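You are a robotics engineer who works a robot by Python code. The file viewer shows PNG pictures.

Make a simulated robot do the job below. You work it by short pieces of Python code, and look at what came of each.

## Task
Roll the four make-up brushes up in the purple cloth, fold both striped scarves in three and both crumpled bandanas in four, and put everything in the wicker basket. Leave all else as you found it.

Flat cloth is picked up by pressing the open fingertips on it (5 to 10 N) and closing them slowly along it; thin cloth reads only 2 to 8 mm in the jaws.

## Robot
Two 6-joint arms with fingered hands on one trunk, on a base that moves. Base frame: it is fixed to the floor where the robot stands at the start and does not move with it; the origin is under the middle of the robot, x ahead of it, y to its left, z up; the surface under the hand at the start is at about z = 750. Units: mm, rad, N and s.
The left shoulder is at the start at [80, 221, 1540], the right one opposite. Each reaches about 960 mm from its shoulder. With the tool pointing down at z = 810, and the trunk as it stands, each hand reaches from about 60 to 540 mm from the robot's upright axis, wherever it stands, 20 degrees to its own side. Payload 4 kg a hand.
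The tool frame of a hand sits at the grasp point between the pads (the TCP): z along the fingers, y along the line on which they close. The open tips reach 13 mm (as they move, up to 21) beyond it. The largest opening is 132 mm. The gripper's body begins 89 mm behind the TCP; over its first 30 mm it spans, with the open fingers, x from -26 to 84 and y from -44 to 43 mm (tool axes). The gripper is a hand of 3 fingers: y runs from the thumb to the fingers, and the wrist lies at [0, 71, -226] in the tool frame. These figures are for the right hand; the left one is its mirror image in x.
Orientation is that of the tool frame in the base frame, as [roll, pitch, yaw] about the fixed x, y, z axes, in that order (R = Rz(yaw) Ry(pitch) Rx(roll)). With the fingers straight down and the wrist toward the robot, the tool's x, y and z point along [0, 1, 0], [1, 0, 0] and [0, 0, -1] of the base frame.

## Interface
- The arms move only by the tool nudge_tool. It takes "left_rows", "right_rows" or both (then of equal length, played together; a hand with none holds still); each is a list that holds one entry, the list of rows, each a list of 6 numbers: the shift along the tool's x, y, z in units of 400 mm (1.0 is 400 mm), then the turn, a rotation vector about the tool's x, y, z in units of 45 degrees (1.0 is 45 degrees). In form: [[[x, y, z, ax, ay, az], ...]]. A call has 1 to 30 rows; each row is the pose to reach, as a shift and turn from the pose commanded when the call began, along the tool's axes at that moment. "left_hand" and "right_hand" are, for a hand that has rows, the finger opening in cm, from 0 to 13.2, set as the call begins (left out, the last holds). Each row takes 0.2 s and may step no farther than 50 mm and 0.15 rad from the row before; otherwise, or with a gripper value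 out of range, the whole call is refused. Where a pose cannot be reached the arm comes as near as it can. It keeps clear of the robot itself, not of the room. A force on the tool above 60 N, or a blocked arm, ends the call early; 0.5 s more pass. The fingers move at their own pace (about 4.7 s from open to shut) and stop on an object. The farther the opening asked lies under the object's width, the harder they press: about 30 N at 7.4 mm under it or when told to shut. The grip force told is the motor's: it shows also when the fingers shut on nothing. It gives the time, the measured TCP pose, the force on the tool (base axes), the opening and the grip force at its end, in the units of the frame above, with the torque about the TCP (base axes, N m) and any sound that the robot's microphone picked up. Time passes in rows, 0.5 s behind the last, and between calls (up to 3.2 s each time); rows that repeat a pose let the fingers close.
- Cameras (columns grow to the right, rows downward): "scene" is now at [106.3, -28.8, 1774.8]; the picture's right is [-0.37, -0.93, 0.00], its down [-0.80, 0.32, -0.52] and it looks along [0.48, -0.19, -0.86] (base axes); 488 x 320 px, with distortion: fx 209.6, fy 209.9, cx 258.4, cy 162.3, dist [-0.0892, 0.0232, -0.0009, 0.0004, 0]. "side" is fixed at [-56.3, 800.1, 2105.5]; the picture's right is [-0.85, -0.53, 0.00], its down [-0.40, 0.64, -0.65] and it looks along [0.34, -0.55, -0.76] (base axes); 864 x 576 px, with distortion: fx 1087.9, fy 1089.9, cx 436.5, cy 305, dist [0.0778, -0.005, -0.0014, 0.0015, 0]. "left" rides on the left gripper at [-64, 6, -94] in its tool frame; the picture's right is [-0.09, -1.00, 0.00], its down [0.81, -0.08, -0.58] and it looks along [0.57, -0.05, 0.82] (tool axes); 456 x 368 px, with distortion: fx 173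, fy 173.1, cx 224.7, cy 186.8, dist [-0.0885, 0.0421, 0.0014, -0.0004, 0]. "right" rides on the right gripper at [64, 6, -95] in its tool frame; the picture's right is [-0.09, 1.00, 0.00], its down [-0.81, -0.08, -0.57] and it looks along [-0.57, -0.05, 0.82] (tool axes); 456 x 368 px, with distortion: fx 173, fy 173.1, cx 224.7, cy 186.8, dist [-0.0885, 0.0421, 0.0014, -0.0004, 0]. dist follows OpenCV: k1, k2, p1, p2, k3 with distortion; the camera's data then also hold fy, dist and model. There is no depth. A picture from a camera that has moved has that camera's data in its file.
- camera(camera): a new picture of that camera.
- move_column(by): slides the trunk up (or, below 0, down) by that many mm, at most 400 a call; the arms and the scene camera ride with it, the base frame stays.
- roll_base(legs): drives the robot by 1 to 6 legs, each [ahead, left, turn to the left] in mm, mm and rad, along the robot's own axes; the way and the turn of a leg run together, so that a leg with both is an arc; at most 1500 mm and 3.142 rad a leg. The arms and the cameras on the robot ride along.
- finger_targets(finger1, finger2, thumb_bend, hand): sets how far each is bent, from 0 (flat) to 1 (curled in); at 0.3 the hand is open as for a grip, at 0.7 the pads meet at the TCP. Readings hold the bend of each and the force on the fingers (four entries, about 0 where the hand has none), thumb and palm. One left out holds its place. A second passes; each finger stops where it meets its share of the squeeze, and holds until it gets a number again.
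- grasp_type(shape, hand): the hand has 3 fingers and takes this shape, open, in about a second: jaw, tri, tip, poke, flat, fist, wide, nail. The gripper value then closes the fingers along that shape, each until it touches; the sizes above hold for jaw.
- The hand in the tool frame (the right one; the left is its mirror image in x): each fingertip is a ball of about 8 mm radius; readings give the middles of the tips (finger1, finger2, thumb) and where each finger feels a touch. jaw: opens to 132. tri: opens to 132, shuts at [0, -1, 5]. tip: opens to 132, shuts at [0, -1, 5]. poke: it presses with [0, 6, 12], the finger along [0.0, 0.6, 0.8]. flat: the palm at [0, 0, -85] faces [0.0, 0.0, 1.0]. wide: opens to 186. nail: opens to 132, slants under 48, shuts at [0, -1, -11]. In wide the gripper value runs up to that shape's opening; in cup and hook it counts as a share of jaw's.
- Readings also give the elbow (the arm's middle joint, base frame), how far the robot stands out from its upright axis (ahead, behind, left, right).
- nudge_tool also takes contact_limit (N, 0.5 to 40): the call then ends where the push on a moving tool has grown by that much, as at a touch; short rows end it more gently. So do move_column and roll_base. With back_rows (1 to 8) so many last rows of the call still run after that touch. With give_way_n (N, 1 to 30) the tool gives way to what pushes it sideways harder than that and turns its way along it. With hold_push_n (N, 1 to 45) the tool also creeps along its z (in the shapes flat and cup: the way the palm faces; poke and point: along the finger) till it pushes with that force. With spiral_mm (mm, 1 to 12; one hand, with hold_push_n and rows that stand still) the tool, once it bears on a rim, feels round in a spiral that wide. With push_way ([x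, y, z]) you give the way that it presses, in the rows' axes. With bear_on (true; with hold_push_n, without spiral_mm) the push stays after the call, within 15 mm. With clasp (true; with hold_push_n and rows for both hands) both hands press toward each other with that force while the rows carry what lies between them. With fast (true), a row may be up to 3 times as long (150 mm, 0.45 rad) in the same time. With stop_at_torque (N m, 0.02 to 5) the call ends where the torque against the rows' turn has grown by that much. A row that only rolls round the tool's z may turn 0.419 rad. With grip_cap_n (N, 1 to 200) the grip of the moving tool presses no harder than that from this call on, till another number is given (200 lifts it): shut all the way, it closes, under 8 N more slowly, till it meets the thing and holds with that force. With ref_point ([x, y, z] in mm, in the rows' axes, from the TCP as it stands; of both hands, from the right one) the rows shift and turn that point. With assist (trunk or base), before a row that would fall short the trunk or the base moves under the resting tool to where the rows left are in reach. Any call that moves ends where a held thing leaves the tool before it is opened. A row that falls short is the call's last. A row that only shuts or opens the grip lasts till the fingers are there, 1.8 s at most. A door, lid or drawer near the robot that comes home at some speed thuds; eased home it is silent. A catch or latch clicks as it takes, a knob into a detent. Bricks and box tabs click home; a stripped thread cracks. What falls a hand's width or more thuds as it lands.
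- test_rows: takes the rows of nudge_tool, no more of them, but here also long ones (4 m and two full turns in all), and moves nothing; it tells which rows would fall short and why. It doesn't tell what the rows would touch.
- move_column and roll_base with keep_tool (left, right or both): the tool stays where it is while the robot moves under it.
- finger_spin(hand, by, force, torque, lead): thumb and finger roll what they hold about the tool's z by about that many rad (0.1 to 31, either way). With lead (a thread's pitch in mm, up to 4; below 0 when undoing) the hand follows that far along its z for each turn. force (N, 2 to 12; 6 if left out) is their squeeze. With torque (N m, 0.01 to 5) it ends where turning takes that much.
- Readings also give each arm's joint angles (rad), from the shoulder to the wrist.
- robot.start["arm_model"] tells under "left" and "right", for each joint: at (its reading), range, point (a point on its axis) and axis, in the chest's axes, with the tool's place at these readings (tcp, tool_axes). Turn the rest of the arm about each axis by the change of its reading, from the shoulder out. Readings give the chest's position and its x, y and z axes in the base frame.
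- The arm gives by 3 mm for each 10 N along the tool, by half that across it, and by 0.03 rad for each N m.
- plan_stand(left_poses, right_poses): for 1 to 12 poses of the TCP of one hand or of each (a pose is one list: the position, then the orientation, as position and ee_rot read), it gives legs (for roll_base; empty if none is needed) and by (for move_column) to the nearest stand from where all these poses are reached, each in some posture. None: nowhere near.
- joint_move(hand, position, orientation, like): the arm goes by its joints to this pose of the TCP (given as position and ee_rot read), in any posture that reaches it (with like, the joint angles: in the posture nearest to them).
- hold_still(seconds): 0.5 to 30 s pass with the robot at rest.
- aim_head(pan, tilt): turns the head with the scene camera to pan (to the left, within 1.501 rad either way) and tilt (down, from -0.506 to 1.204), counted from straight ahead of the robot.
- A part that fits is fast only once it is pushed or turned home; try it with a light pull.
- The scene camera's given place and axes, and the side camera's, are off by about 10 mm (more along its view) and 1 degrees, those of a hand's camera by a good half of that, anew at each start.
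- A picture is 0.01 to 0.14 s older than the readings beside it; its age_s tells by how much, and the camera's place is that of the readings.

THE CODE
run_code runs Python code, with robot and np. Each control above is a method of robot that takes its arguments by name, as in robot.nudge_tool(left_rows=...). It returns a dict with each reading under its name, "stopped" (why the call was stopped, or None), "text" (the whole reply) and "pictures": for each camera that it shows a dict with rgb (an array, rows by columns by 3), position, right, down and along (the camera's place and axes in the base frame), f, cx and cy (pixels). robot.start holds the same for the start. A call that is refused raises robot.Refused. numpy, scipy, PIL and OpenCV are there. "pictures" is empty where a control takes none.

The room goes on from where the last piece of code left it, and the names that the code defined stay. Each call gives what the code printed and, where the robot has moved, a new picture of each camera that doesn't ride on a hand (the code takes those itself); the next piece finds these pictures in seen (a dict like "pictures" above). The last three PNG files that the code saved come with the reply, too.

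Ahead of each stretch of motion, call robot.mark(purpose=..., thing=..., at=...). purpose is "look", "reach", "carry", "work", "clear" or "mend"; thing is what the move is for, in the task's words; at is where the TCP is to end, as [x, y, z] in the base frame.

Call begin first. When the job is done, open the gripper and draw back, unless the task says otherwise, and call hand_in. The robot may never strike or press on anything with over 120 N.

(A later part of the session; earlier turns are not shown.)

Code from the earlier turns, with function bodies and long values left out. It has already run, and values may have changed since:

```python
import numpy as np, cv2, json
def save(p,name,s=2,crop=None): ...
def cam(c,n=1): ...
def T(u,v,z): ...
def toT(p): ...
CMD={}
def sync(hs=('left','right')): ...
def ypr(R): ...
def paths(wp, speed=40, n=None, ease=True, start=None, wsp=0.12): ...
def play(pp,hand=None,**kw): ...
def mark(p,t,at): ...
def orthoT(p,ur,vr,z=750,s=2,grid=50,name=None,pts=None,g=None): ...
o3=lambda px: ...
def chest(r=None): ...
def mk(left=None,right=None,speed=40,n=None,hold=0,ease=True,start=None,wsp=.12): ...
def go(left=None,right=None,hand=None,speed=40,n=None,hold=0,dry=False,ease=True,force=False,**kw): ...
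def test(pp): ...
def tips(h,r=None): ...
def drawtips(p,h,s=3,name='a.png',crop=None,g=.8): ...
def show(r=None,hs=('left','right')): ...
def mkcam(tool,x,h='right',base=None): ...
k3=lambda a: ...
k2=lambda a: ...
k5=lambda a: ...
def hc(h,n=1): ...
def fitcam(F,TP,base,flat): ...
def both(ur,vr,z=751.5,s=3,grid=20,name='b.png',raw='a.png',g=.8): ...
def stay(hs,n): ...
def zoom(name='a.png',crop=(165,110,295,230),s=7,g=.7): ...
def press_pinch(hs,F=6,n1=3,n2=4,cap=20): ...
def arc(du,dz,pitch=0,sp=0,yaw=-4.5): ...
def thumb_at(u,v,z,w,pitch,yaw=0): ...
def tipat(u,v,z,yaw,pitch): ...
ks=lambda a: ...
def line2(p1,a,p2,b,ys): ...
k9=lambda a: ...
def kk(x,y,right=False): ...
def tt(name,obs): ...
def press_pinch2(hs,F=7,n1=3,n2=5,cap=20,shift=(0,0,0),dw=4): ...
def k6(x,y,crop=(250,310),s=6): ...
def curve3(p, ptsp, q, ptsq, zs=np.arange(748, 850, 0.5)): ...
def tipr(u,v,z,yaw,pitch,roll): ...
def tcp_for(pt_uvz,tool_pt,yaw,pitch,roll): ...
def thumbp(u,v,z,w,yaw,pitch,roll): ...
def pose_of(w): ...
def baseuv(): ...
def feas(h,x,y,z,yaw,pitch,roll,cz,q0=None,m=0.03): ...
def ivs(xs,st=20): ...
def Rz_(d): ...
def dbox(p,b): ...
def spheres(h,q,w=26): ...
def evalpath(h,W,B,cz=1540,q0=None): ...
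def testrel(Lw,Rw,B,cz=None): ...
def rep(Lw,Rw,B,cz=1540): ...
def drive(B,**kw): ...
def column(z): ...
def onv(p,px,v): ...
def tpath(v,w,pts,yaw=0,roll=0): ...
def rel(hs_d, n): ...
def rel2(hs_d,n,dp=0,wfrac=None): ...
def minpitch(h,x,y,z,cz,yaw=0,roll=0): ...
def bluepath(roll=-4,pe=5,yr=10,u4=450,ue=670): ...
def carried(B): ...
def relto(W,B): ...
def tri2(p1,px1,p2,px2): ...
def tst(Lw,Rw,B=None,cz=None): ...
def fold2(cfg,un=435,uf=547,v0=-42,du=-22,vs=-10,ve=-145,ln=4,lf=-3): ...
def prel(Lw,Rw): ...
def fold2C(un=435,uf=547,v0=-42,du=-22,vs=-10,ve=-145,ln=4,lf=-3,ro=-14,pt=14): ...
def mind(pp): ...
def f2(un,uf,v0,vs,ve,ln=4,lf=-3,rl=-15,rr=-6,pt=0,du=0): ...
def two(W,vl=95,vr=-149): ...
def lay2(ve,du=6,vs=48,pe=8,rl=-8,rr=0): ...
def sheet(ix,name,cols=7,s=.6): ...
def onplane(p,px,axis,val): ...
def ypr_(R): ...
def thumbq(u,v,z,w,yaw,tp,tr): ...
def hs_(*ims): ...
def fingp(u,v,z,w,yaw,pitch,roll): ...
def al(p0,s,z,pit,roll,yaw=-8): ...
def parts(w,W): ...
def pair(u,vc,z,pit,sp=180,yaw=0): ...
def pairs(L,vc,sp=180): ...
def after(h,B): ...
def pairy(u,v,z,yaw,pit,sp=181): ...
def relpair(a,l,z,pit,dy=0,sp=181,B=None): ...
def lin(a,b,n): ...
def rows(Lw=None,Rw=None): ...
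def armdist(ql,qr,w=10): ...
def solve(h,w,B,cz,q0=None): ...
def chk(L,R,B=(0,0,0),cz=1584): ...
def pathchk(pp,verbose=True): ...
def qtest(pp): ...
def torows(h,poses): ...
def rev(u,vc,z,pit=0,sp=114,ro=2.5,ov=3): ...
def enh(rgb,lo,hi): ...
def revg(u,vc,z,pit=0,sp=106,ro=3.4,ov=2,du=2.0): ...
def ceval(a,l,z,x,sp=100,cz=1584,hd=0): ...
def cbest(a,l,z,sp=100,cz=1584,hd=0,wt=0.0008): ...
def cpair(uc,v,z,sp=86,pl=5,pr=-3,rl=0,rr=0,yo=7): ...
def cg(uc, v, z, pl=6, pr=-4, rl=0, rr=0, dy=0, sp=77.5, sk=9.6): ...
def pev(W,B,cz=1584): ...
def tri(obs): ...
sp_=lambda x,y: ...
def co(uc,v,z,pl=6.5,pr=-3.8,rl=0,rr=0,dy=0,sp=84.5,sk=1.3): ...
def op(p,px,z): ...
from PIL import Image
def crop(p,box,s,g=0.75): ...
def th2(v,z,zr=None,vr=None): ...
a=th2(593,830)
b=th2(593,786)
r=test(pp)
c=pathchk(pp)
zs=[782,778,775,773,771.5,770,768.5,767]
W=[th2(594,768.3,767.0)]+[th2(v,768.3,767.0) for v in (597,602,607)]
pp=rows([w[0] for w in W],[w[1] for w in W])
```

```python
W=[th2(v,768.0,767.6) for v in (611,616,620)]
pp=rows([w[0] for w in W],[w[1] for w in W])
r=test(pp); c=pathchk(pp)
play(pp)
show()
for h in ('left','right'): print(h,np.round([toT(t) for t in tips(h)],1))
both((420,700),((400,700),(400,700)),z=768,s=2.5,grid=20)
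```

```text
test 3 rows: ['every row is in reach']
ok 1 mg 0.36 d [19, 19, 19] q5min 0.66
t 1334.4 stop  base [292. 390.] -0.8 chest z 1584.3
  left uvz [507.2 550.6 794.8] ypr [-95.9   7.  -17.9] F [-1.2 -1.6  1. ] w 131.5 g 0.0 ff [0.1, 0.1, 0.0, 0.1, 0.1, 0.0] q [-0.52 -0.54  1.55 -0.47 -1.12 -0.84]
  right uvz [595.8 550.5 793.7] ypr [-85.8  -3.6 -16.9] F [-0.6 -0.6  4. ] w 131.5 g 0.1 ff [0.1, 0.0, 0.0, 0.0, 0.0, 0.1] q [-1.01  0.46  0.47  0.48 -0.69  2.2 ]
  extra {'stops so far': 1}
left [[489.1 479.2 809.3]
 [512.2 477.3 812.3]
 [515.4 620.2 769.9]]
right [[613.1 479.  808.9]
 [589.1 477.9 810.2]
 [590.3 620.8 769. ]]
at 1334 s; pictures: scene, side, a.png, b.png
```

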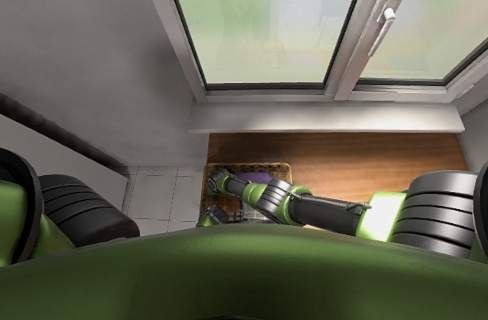

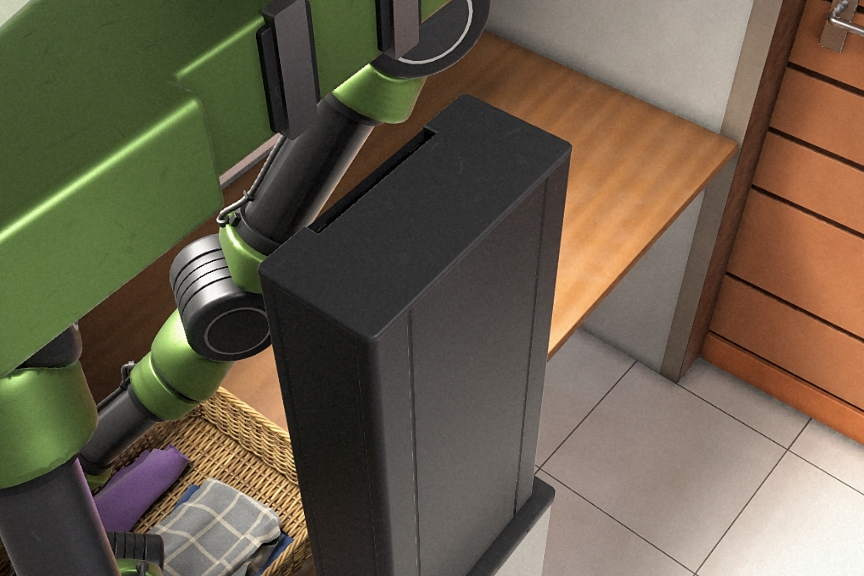

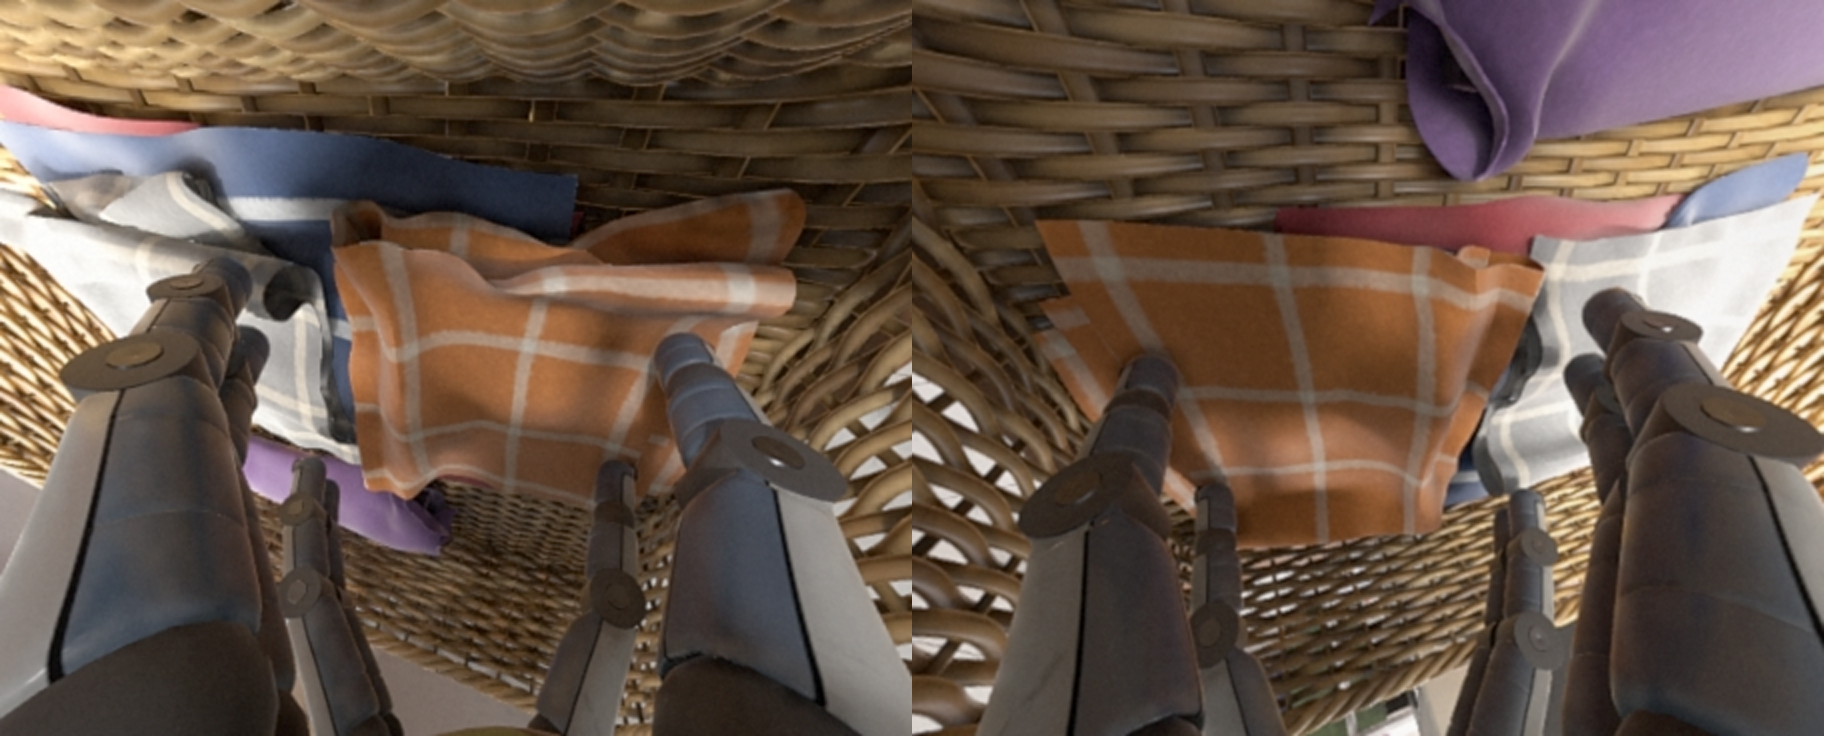

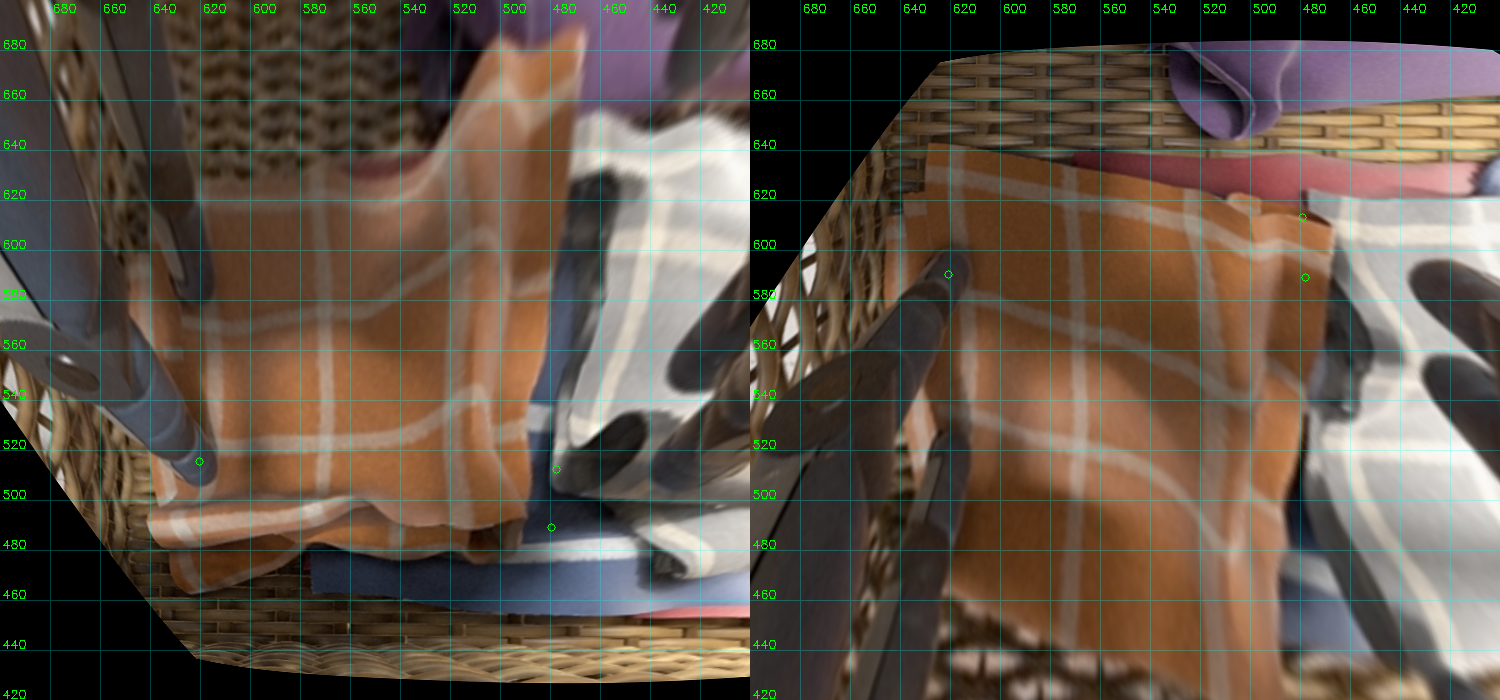

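```python
pL=hc('left',4); pR=hc('right',4)
fe={'A':((422,478),(1420,283)),'C':((414,432),(1420,408)),'E':((408,352),(1413,492)),'Ccrest':((402,438),(1438,412)),'Cflap':((357,410),(1486,393)),'Eflap':((352,322),(1455,465)),'farspine':((367,490),(1542,267)),'F':((527,346),(1317,466)),'D':((517,428),(1308,397))}
for k,(a,b) in fe.items():
    print(k,tri([(pL,(a[0]/2-.25,a[1]/2-.25)),(pR,((b[0]-912)/2-.25,b[1]/2-.25))]))
crop(pL,(140,85,290,260),6).save('a.png')
crop(pR,(190,110,340,285),6).save('b.png')
```

```text
A (array([617., 527., 782.]), array([2.5, 2.5]))
C (array([568., 527., 788.]), array([0.6, 0.6]))
E (array([517., 529., 793.]), array([1.1, 1.1]))
Ccrest (array([569., 522., 793.]), array([0., 0.]))
Cflap (array([566., 496., 786.]), array([0.1, 0.1]))
Eflap (array([516., 502., 784.]), array([1.1, 1.1]))
farspine (array([624., 496., 796.]), array([0.9, 0.9]))
F (array([523., 569., 769.]), array([0., 0.]))
D (array([570., 570., 770.]), array([1.4, 1.4]))
at 1334 s; pictures: a.png, b.png
```

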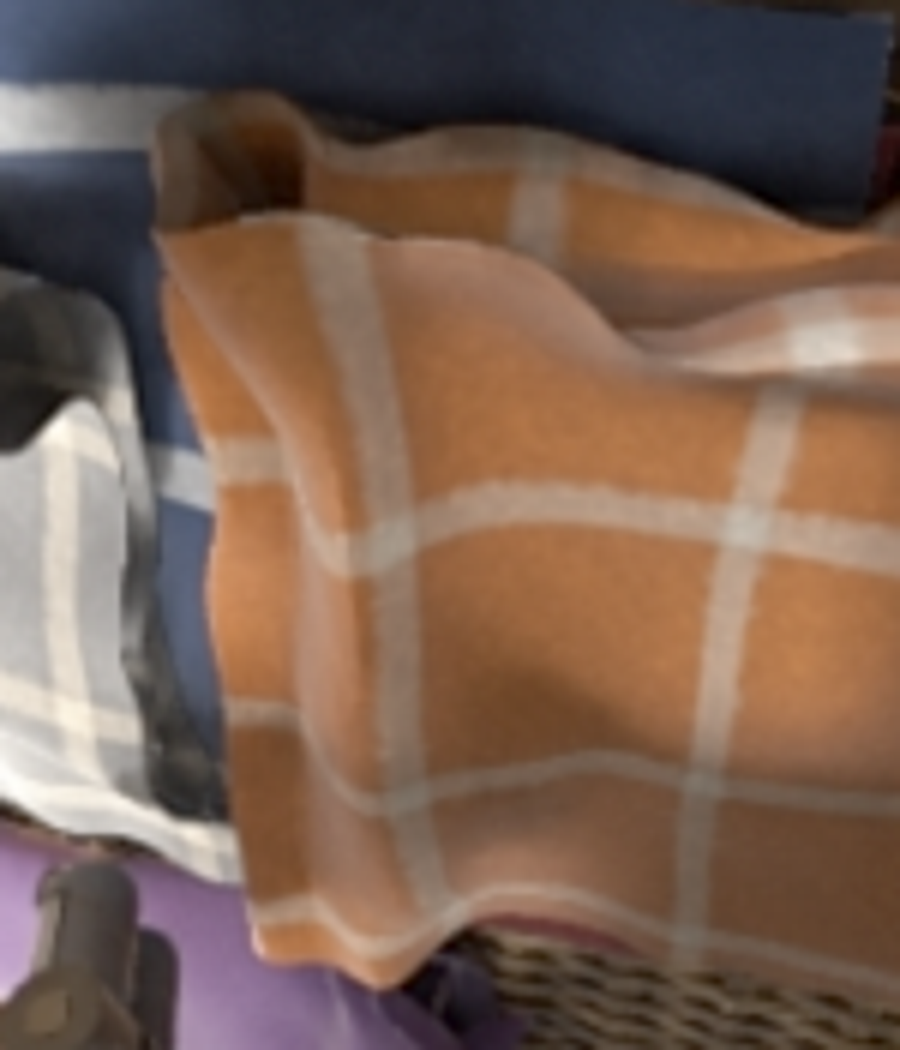

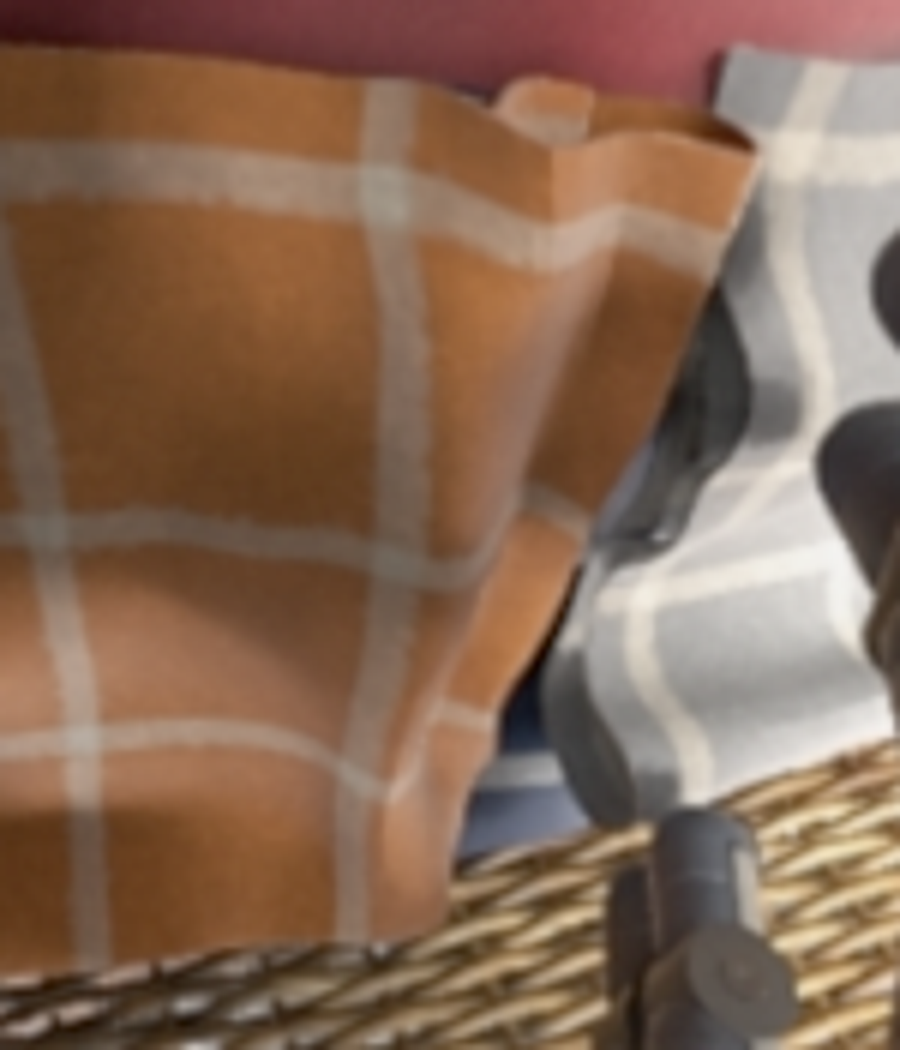

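```python
mark('clear','orange bandana and wicker basket',(549,500,945))
a=th2(619.5,776); b=th2(616,795); 
Lw=[a[0],b[0],(503,535,870,-96,7,-14),(495,505,945,-96,7,-9)]
Rw=[a[1],b[1],(600,535,870,-86,-4,-12),(606,500,945,-86,-4,-6)]
pp=mk(Lw,Rw,speed=24)
r=test(pp); c=pathchk(pp)
if 'every row' in r['text'] and c[:,2].min()>=3:
    play(pp)
    show()
    both((420,760),((240,680),(240,680)),z=778,s=2,grid=20)
```

```text
test 9 rows: ['every row is in reach']
ok 1 mg 0.17 d [19, 19, 22, 24, 24, 25, 25, 26, 26] q5min 0.74
t 1336.7 stop  base [292. 390.] -0.8 chest z 1584.2
  left uvz [494.6 505.  944.9] ypr [-95.8   6.9  -9.1] F [-0.9 -0.6 -0.9] w 131.5 g 0.1 ff [0.0, 0.0, 0.0, 0.0, 0.1, 0.0] q [-1.02 -0.58  2.05 -0.43 -1.84 -0.62]
  right uvz [604.9 500.5 945.3] ypr [-86.1  -3.8  -6.2] F [-0.8  0.  -0.7] w 130.4 g 0.1 ff [0.0, 0.0, 0.0, 0.0, 0.0, 0.0] q [-0.86  0.    1.58  0.48 -1.22  2.3 ]
  extra {'stops so far': 1}
at 1337 s; pictures: scene, side, a.png, b.png
```

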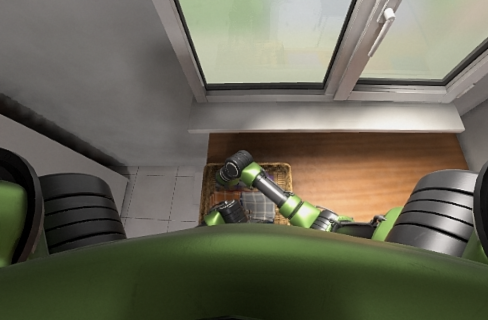

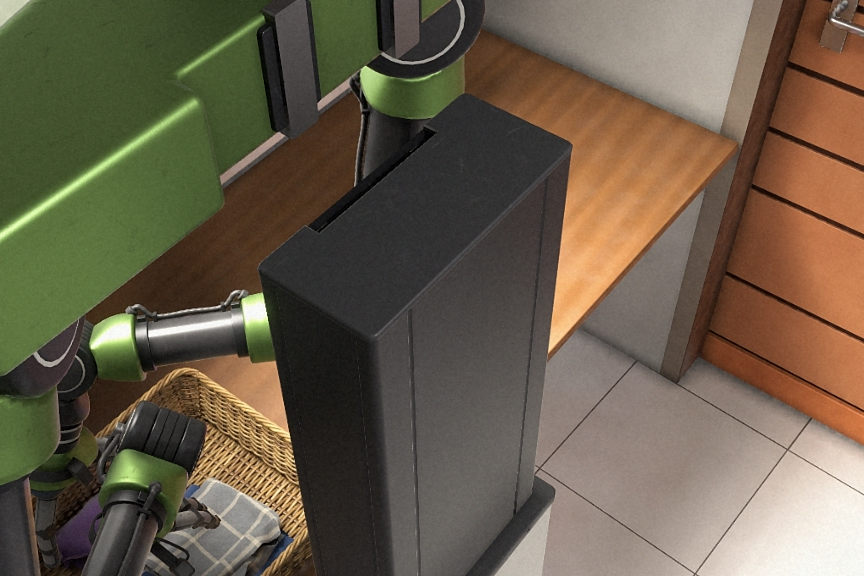

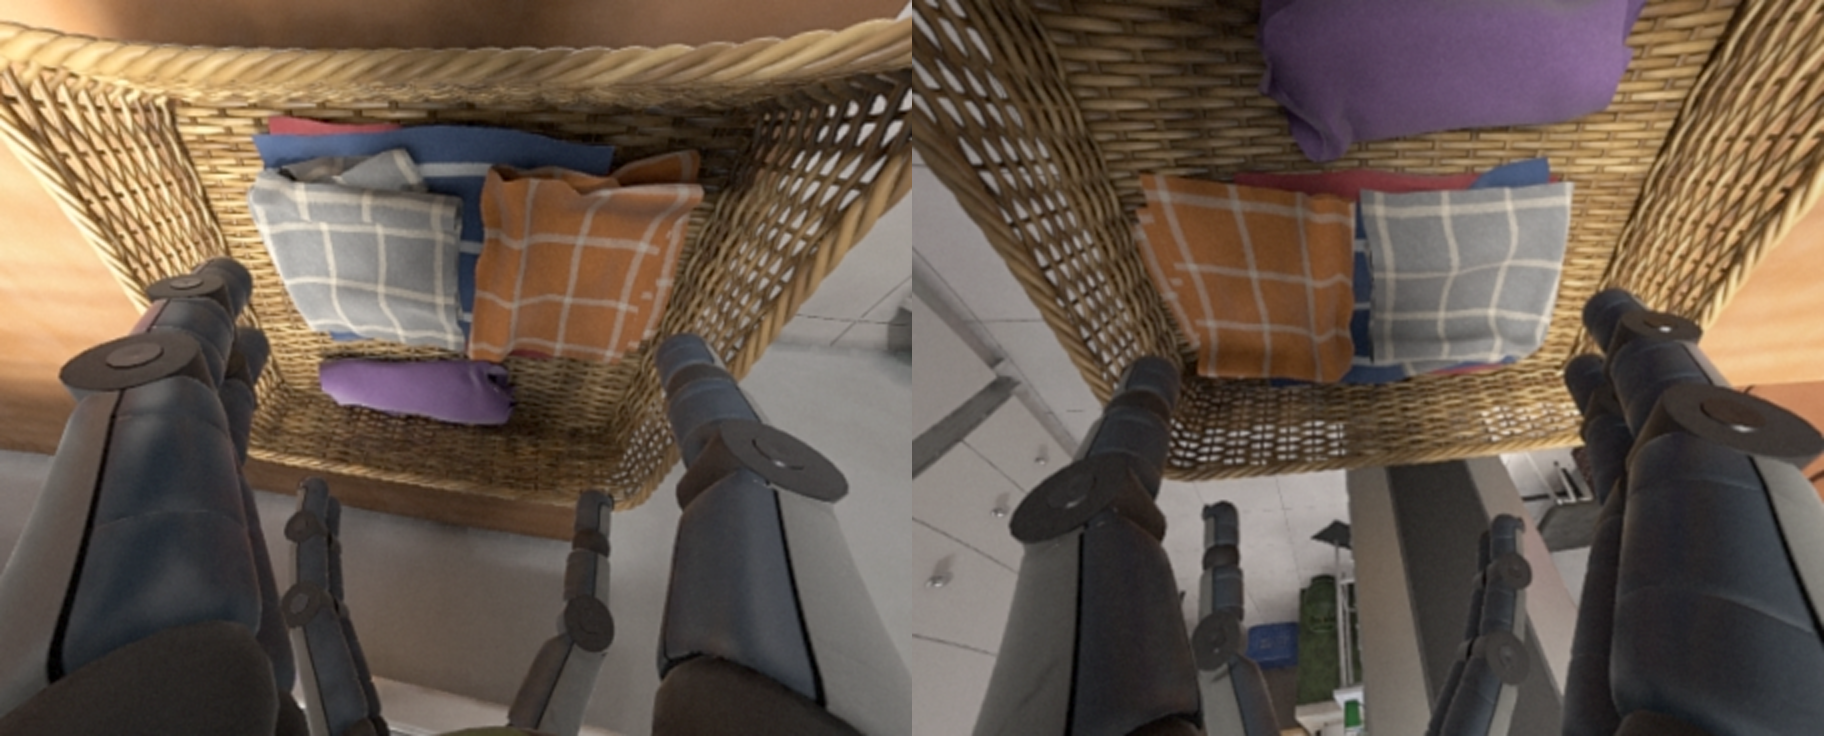

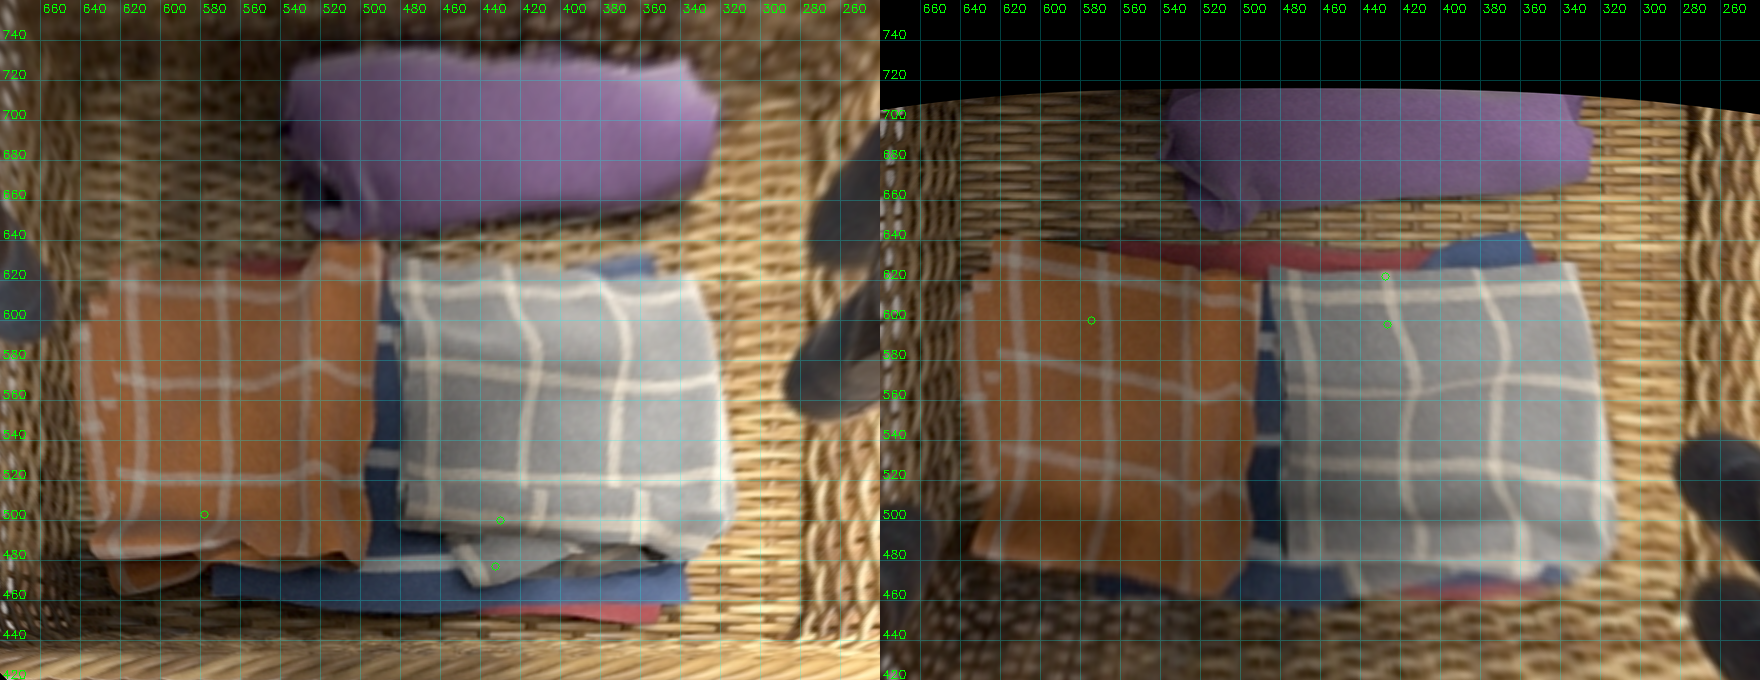

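```python
mark('clear','wicker basket',(295,115,945))
r=drive((40,0,0))
show()
p=cam('side',4)
save(p,'a.png',3,(0,340,380,576))
q=cam('scene',4)
save(q,'b.png',3,(0,60,488,260))
```

```text
t 1339.6 stop  base [47. -1.] 0.4 chest z 1584.2
  left uvz [244.5 120.3 944.4] ypr [-95.2   6.9  -9.3] F [-0.7 -1.7  0. ] w 131.5 g 0.1 ff [0.0, 0.0, 0.1, 0.1, 0.0, 0.1] q [-1.02 -0.58  2.05 -0.43 -1.84 -0.62]
  right uvz [355.6 116.8 944.6] ypr [-85.4  -3.8  -6.6] F [-1.4  0.5  0.1] w 130.4 g 0.1 ff [0.1, 0.1, 0.1, 0.0, 0.1, 0.1] q [-0.86  0.    1.58  0.48 -1.22  2.3 ]
  extra {'stops so far': 1}
at 1340 s; pictures: scene, side, a.png, b.png
```

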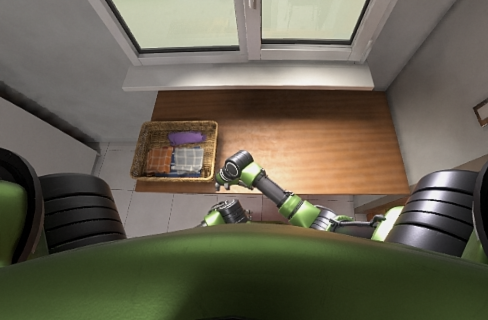

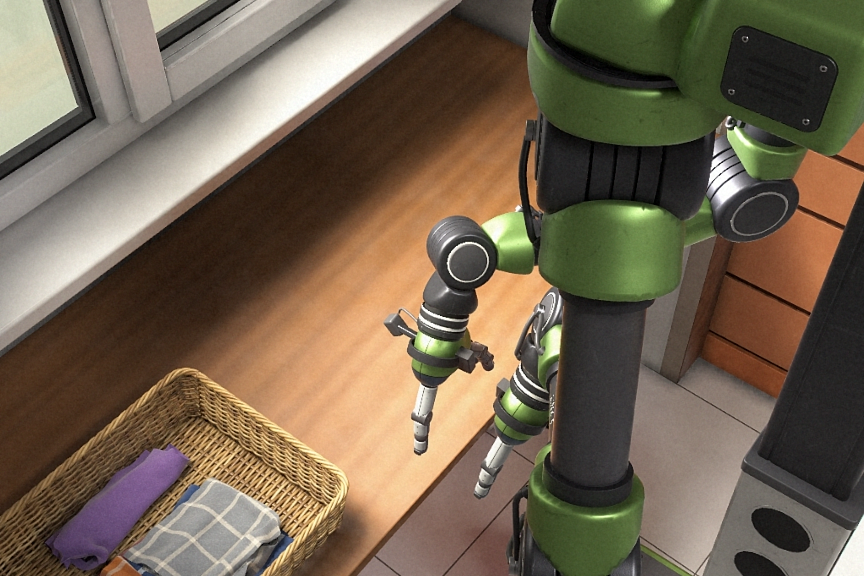

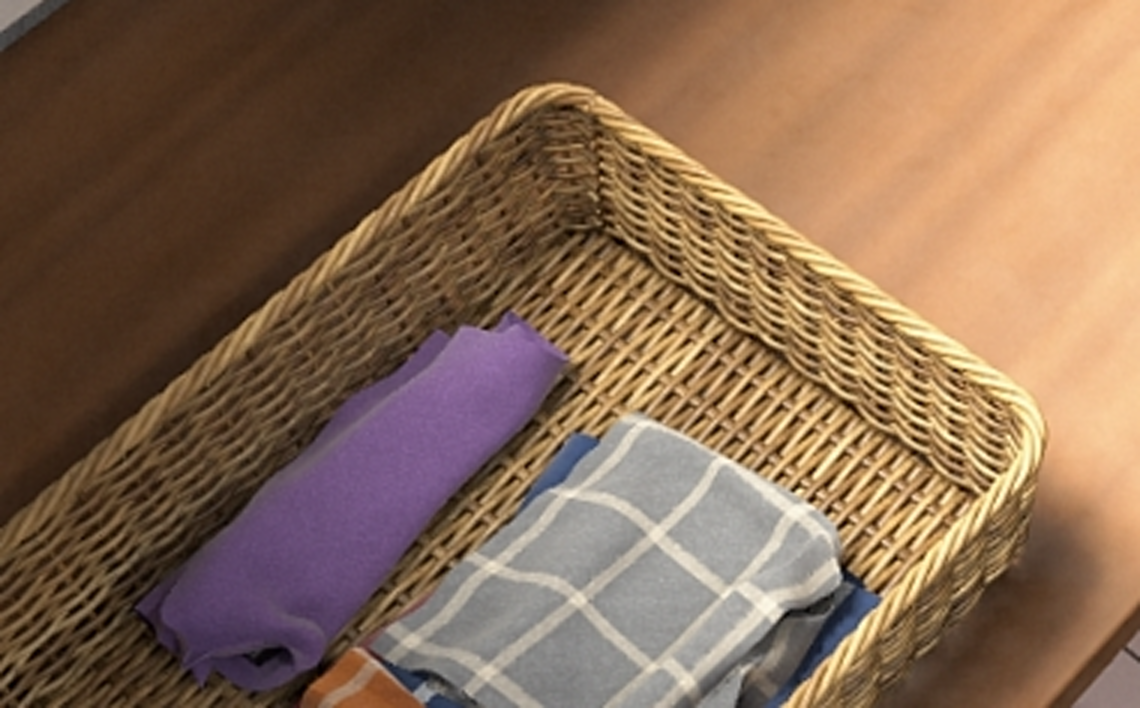

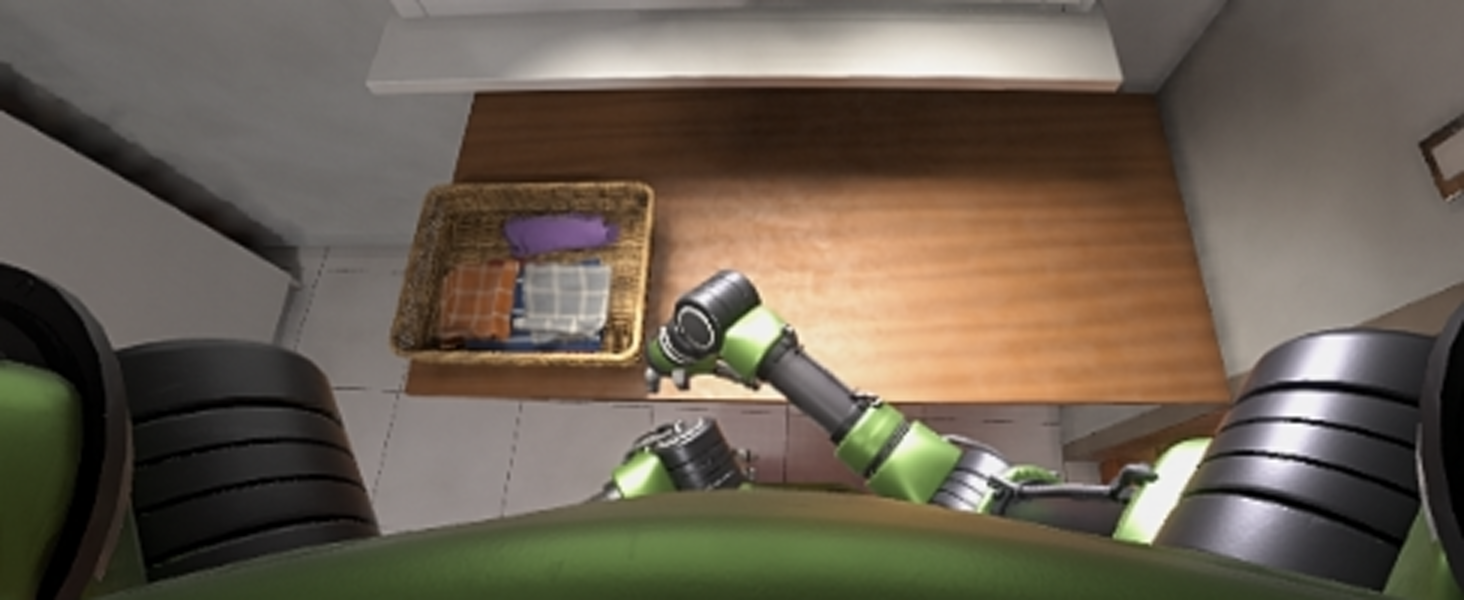

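```python
s0=robot.start['pictures']['side']['rgb']; s1=p['rgb']
Image.fromarray(np.concatenate([np.asarray(s0,np.uint8),np.asarray(s1,np.uint8)],1)).save('a.png')
bl=(0.5*np.asarray(s0,float)+0.5*np.asarray(s1,float)).astype(np.uint8)
Image.fromarray(bl).crop((0,340,380,576)).resize((1140,708),Image.BICUBIC).save('b.png')
```

```text
at 1340 s; pictures: a.png, b.png
```

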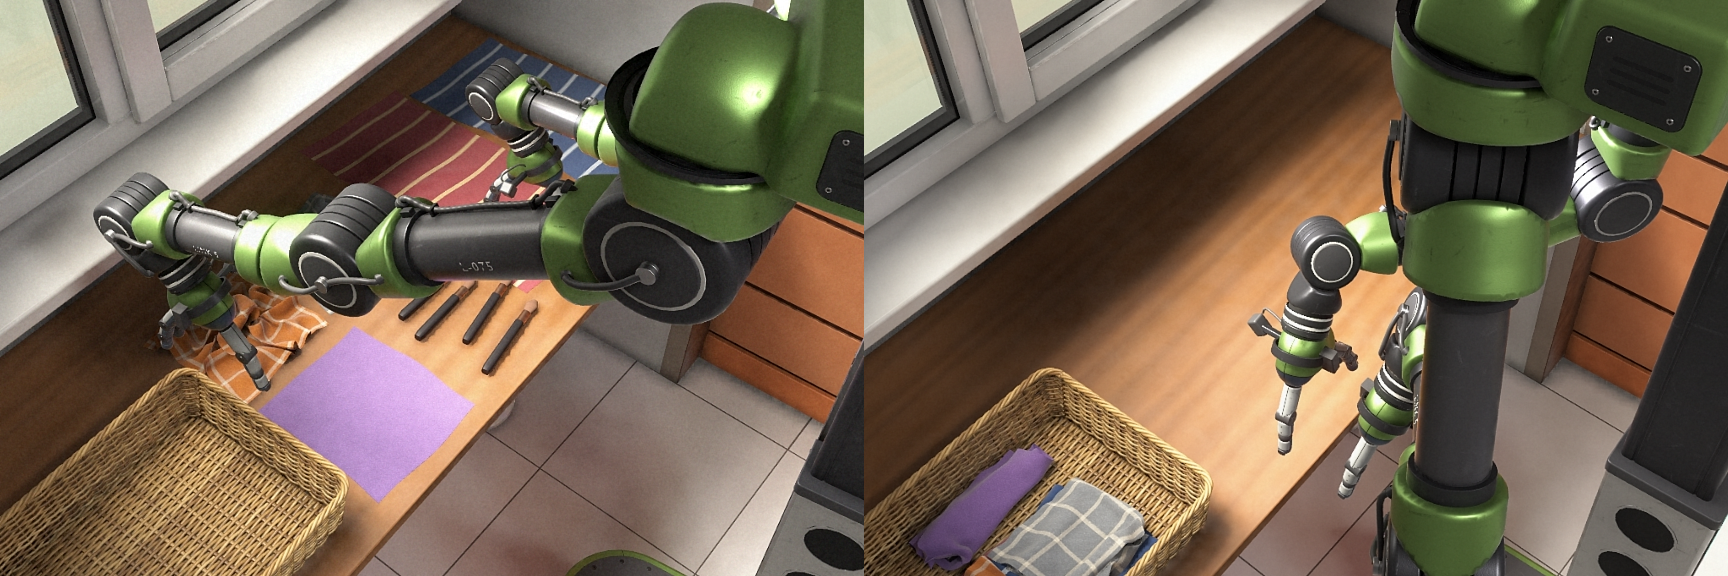

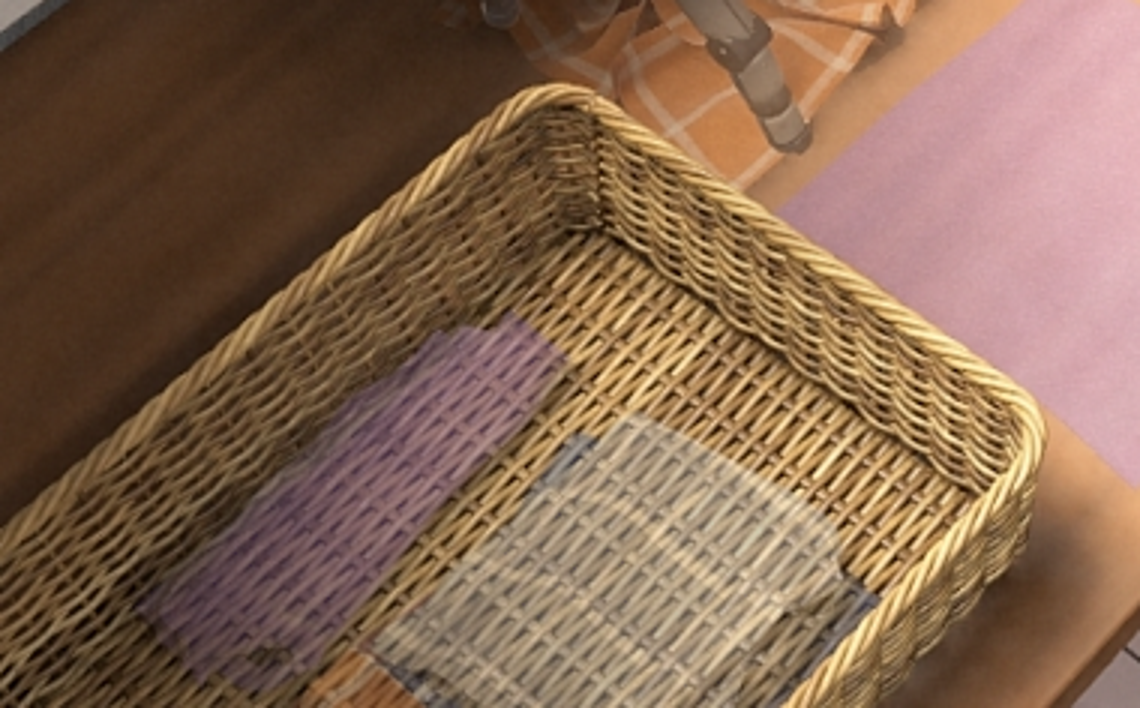

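Request:
hand_in()

```text
Handed in.
```

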